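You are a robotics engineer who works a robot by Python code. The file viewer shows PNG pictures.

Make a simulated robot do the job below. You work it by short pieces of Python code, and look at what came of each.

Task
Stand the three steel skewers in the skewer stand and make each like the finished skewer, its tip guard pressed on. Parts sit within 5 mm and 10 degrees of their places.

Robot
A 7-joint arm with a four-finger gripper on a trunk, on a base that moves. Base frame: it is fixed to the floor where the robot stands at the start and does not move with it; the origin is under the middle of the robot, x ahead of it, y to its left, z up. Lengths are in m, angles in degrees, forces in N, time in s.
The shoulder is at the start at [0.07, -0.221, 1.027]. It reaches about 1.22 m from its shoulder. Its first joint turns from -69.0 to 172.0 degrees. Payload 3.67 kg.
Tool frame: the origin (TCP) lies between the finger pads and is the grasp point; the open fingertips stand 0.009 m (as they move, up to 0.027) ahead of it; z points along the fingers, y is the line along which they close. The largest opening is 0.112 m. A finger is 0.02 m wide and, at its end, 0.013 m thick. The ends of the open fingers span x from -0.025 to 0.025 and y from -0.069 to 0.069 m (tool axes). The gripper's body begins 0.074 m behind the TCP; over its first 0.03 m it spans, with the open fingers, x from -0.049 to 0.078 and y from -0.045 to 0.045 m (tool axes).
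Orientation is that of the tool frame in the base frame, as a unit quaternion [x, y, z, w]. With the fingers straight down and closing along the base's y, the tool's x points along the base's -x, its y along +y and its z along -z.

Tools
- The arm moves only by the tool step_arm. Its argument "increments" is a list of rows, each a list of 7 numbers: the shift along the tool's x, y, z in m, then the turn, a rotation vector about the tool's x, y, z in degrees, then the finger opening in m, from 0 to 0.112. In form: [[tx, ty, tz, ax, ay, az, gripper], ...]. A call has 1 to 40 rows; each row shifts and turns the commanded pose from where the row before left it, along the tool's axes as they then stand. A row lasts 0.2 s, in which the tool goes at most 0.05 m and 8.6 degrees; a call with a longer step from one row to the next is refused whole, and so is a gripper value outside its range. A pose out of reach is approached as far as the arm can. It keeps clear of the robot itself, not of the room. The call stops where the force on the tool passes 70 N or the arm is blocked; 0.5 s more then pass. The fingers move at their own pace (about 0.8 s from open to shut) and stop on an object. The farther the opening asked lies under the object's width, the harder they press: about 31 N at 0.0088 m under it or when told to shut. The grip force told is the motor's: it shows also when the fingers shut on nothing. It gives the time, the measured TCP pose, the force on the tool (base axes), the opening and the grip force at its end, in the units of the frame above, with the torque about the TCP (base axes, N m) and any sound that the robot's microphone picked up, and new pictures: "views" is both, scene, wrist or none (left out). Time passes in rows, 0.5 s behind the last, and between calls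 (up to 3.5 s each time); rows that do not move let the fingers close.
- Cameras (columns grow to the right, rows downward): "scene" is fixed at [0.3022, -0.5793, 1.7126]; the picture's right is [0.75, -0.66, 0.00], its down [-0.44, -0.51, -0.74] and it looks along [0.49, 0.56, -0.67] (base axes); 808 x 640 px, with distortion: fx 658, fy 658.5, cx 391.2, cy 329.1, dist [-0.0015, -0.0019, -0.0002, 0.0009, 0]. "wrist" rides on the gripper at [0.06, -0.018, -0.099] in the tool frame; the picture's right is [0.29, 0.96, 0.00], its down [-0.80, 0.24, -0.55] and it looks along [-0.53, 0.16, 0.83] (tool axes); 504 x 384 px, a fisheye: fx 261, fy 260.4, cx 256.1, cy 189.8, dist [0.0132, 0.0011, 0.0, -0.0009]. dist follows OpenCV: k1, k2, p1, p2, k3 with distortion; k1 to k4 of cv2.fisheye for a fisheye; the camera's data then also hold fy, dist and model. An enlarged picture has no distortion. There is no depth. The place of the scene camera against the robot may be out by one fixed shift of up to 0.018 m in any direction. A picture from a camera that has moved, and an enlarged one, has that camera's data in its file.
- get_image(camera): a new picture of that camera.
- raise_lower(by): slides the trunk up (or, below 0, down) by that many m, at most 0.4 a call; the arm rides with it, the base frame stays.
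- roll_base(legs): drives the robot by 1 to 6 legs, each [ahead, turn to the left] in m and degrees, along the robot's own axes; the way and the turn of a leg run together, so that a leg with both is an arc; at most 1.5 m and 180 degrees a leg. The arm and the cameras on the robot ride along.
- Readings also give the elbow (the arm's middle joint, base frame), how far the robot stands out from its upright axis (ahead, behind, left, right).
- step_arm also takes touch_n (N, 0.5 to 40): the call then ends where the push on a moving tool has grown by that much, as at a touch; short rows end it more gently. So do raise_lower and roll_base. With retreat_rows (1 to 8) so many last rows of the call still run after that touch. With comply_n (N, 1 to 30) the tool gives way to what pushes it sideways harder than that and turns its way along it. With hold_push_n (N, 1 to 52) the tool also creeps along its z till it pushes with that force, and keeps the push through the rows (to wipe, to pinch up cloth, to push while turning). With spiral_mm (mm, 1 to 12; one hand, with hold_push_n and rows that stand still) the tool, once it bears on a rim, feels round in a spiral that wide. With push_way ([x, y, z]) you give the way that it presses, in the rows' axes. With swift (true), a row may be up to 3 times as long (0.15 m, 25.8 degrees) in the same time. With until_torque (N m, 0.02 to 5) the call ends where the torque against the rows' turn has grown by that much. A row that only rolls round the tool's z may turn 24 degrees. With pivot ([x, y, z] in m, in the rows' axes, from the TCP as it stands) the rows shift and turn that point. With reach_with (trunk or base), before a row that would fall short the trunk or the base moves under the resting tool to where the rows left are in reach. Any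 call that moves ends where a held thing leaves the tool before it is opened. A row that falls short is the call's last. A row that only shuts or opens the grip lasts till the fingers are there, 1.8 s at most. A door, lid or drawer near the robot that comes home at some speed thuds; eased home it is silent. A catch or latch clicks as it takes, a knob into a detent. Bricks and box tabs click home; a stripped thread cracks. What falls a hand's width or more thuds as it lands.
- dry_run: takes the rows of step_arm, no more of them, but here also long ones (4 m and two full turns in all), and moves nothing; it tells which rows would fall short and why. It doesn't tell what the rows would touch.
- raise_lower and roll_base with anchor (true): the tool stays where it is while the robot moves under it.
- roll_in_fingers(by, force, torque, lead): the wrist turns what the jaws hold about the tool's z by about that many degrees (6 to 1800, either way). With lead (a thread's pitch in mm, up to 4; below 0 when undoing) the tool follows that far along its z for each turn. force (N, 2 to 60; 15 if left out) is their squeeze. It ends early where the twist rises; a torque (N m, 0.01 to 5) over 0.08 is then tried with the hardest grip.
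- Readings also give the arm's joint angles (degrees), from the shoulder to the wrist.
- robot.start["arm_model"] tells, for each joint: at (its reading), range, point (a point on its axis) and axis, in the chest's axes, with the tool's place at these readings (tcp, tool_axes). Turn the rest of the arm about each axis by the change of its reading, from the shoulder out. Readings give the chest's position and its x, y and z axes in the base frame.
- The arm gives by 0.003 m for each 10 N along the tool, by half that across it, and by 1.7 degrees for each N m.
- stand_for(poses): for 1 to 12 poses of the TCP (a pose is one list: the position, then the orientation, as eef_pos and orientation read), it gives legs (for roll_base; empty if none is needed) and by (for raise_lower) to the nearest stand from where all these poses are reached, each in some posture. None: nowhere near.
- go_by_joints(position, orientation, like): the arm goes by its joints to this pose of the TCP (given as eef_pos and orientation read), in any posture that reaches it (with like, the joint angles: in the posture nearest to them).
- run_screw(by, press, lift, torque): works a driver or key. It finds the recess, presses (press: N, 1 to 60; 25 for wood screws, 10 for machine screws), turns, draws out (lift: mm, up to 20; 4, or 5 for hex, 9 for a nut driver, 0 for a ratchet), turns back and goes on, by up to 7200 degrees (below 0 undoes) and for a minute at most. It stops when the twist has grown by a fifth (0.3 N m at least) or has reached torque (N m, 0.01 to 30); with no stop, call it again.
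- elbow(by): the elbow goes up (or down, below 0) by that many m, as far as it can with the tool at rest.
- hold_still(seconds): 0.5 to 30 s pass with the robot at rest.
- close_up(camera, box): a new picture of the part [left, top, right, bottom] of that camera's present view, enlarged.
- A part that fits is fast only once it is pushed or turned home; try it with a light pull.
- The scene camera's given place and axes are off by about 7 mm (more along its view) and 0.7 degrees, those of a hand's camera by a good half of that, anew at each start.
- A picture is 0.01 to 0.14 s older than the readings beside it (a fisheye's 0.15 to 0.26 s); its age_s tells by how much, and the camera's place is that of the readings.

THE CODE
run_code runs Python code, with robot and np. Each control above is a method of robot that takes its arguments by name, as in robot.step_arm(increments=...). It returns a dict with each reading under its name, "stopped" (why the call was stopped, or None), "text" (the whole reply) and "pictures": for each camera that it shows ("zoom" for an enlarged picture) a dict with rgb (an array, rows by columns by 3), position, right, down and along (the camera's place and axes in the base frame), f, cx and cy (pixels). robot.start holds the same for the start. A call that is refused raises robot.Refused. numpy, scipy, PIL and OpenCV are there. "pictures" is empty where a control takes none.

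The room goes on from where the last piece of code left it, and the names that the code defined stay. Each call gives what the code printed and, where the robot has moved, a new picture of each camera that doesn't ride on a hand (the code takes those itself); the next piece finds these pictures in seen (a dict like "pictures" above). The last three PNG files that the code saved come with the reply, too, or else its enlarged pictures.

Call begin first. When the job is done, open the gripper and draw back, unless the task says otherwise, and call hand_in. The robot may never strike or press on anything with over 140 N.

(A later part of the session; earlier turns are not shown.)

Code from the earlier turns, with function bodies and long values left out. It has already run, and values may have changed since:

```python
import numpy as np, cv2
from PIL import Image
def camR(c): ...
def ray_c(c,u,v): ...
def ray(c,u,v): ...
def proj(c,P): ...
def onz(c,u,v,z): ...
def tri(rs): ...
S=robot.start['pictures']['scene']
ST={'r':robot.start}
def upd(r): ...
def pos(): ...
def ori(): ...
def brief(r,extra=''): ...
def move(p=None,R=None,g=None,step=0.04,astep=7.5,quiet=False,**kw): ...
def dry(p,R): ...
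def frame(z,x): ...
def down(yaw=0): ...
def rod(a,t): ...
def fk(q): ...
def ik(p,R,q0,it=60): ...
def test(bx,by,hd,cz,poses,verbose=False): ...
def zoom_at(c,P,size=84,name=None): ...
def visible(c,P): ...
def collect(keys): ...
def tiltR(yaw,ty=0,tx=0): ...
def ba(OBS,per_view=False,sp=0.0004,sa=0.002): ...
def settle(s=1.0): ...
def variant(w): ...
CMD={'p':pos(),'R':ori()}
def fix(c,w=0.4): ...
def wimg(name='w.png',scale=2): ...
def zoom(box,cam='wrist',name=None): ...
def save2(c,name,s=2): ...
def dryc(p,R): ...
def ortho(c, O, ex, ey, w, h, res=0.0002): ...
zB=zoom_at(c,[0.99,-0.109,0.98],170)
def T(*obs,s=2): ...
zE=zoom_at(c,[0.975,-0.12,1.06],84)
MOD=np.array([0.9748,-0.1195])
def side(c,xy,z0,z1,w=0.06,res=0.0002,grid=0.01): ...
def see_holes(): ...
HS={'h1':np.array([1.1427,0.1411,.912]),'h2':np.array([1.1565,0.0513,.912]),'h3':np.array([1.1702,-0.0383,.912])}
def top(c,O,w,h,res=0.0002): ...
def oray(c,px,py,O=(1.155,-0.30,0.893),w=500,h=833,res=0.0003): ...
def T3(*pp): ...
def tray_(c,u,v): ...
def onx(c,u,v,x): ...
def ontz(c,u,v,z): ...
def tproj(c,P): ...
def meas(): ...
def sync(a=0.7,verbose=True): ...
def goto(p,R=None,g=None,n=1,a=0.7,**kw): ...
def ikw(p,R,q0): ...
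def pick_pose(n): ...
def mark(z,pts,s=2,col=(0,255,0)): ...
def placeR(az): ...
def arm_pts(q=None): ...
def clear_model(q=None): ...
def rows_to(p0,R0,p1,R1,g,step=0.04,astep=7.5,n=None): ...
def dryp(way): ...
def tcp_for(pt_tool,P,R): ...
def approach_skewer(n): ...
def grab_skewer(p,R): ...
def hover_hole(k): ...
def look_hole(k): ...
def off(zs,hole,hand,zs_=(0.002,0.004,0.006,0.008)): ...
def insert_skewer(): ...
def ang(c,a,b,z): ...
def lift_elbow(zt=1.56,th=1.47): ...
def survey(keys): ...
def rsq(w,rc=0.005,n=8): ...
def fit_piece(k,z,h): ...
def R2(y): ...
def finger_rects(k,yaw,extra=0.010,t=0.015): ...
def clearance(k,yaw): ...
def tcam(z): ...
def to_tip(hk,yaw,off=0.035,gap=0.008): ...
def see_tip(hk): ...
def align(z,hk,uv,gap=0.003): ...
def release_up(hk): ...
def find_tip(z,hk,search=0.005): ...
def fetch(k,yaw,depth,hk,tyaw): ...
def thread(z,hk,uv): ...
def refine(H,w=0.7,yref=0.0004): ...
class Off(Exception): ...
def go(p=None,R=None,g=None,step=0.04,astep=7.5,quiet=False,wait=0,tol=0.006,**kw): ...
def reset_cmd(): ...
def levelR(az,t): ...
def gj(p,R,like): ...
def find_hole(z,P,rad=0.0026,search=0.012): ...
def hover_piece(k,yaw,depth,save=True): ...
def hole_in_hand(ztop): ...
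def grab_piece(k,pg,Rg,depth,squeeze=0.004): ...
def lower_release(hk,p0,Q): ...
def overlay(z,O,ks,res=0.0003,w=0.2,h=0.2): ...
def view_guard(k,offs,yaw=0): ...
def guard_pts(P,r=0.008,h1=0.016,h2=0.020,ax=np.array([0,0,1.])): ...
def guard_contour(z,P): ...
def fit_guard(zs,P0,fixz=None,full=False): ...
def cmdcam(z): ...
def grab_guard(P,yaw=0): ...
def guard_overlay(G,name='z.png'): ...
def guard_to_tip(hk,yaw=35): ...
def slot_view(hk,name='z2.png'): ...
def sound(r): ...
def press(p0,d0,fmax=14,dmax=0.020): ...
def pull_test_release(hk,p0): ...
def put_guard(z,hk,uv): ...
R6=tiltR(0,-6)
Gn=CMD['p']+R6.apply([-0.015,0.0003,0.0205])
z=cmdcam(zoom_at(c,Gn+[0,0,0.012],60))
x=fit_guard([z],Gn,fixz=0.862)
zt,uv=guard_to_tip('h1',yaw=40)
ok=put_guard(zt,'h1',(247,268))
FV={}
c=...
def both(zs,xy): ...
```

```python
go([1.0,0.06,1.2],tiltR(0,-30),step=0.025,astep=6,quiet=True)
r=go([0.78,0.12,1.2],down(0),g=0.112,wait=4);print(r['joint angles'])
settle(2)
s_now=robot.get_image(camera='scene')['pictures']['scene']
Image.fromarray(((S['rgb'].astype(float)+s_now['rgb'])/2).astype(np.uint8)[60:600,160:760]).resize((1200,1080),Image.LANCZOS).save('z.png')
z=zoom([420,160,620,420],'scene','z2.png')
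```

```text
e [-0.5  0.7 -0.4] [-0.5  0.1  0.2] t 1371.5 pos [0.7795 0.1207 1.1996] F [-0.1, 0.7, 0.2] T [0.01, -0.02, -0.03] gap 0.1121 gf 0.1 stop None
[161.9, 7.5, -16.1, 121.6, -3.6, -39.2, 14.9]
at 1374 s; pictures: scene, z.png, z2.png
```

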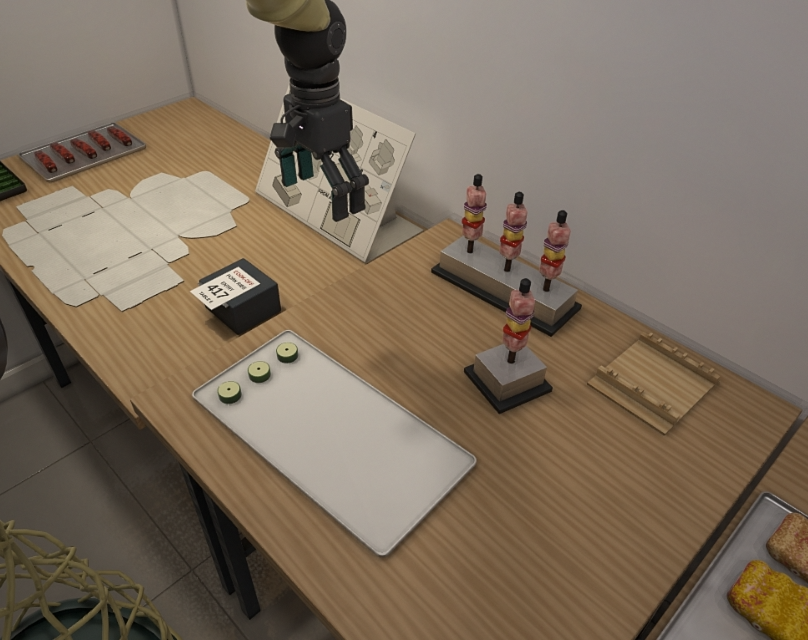

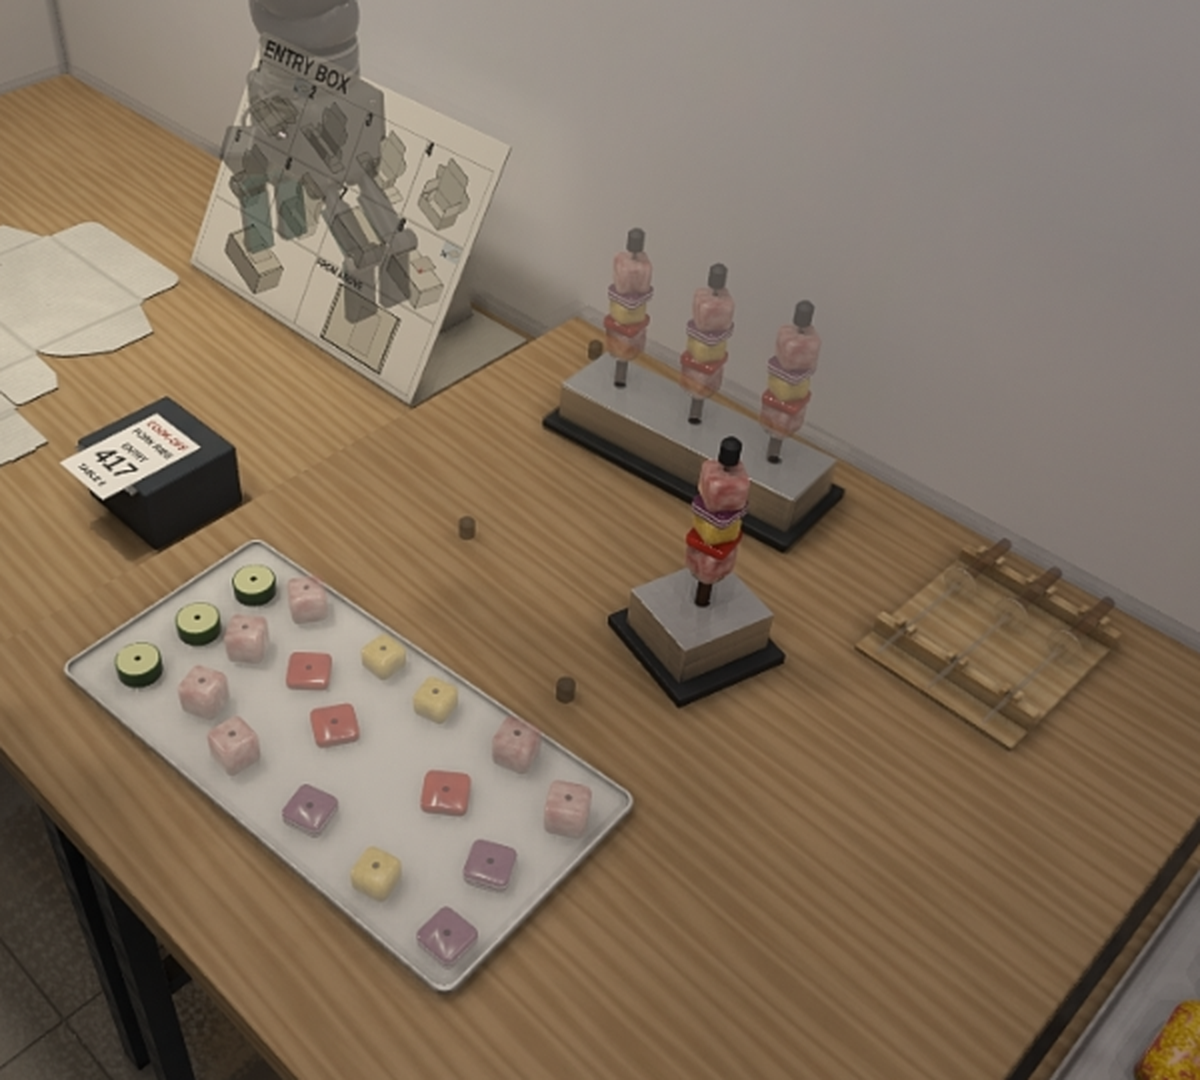

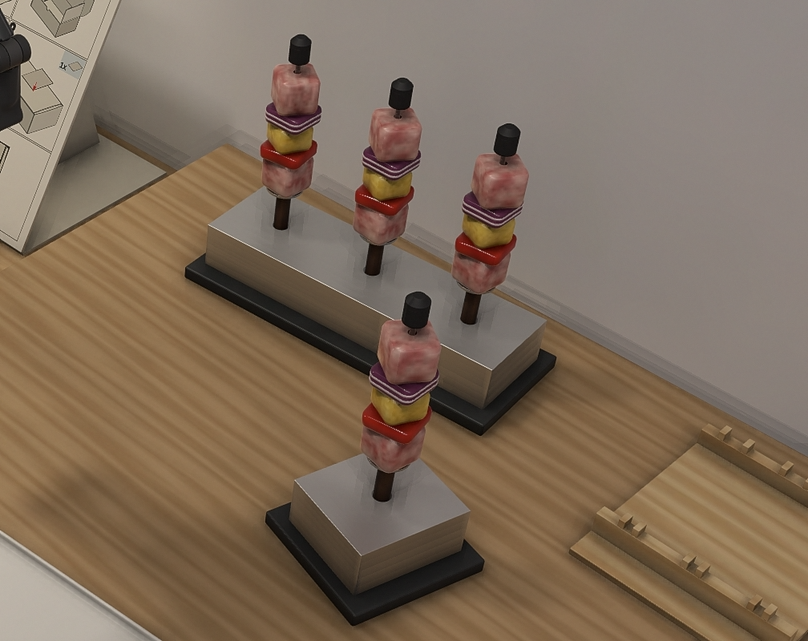

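Request:
hand_in()

```text
Handed in.
```

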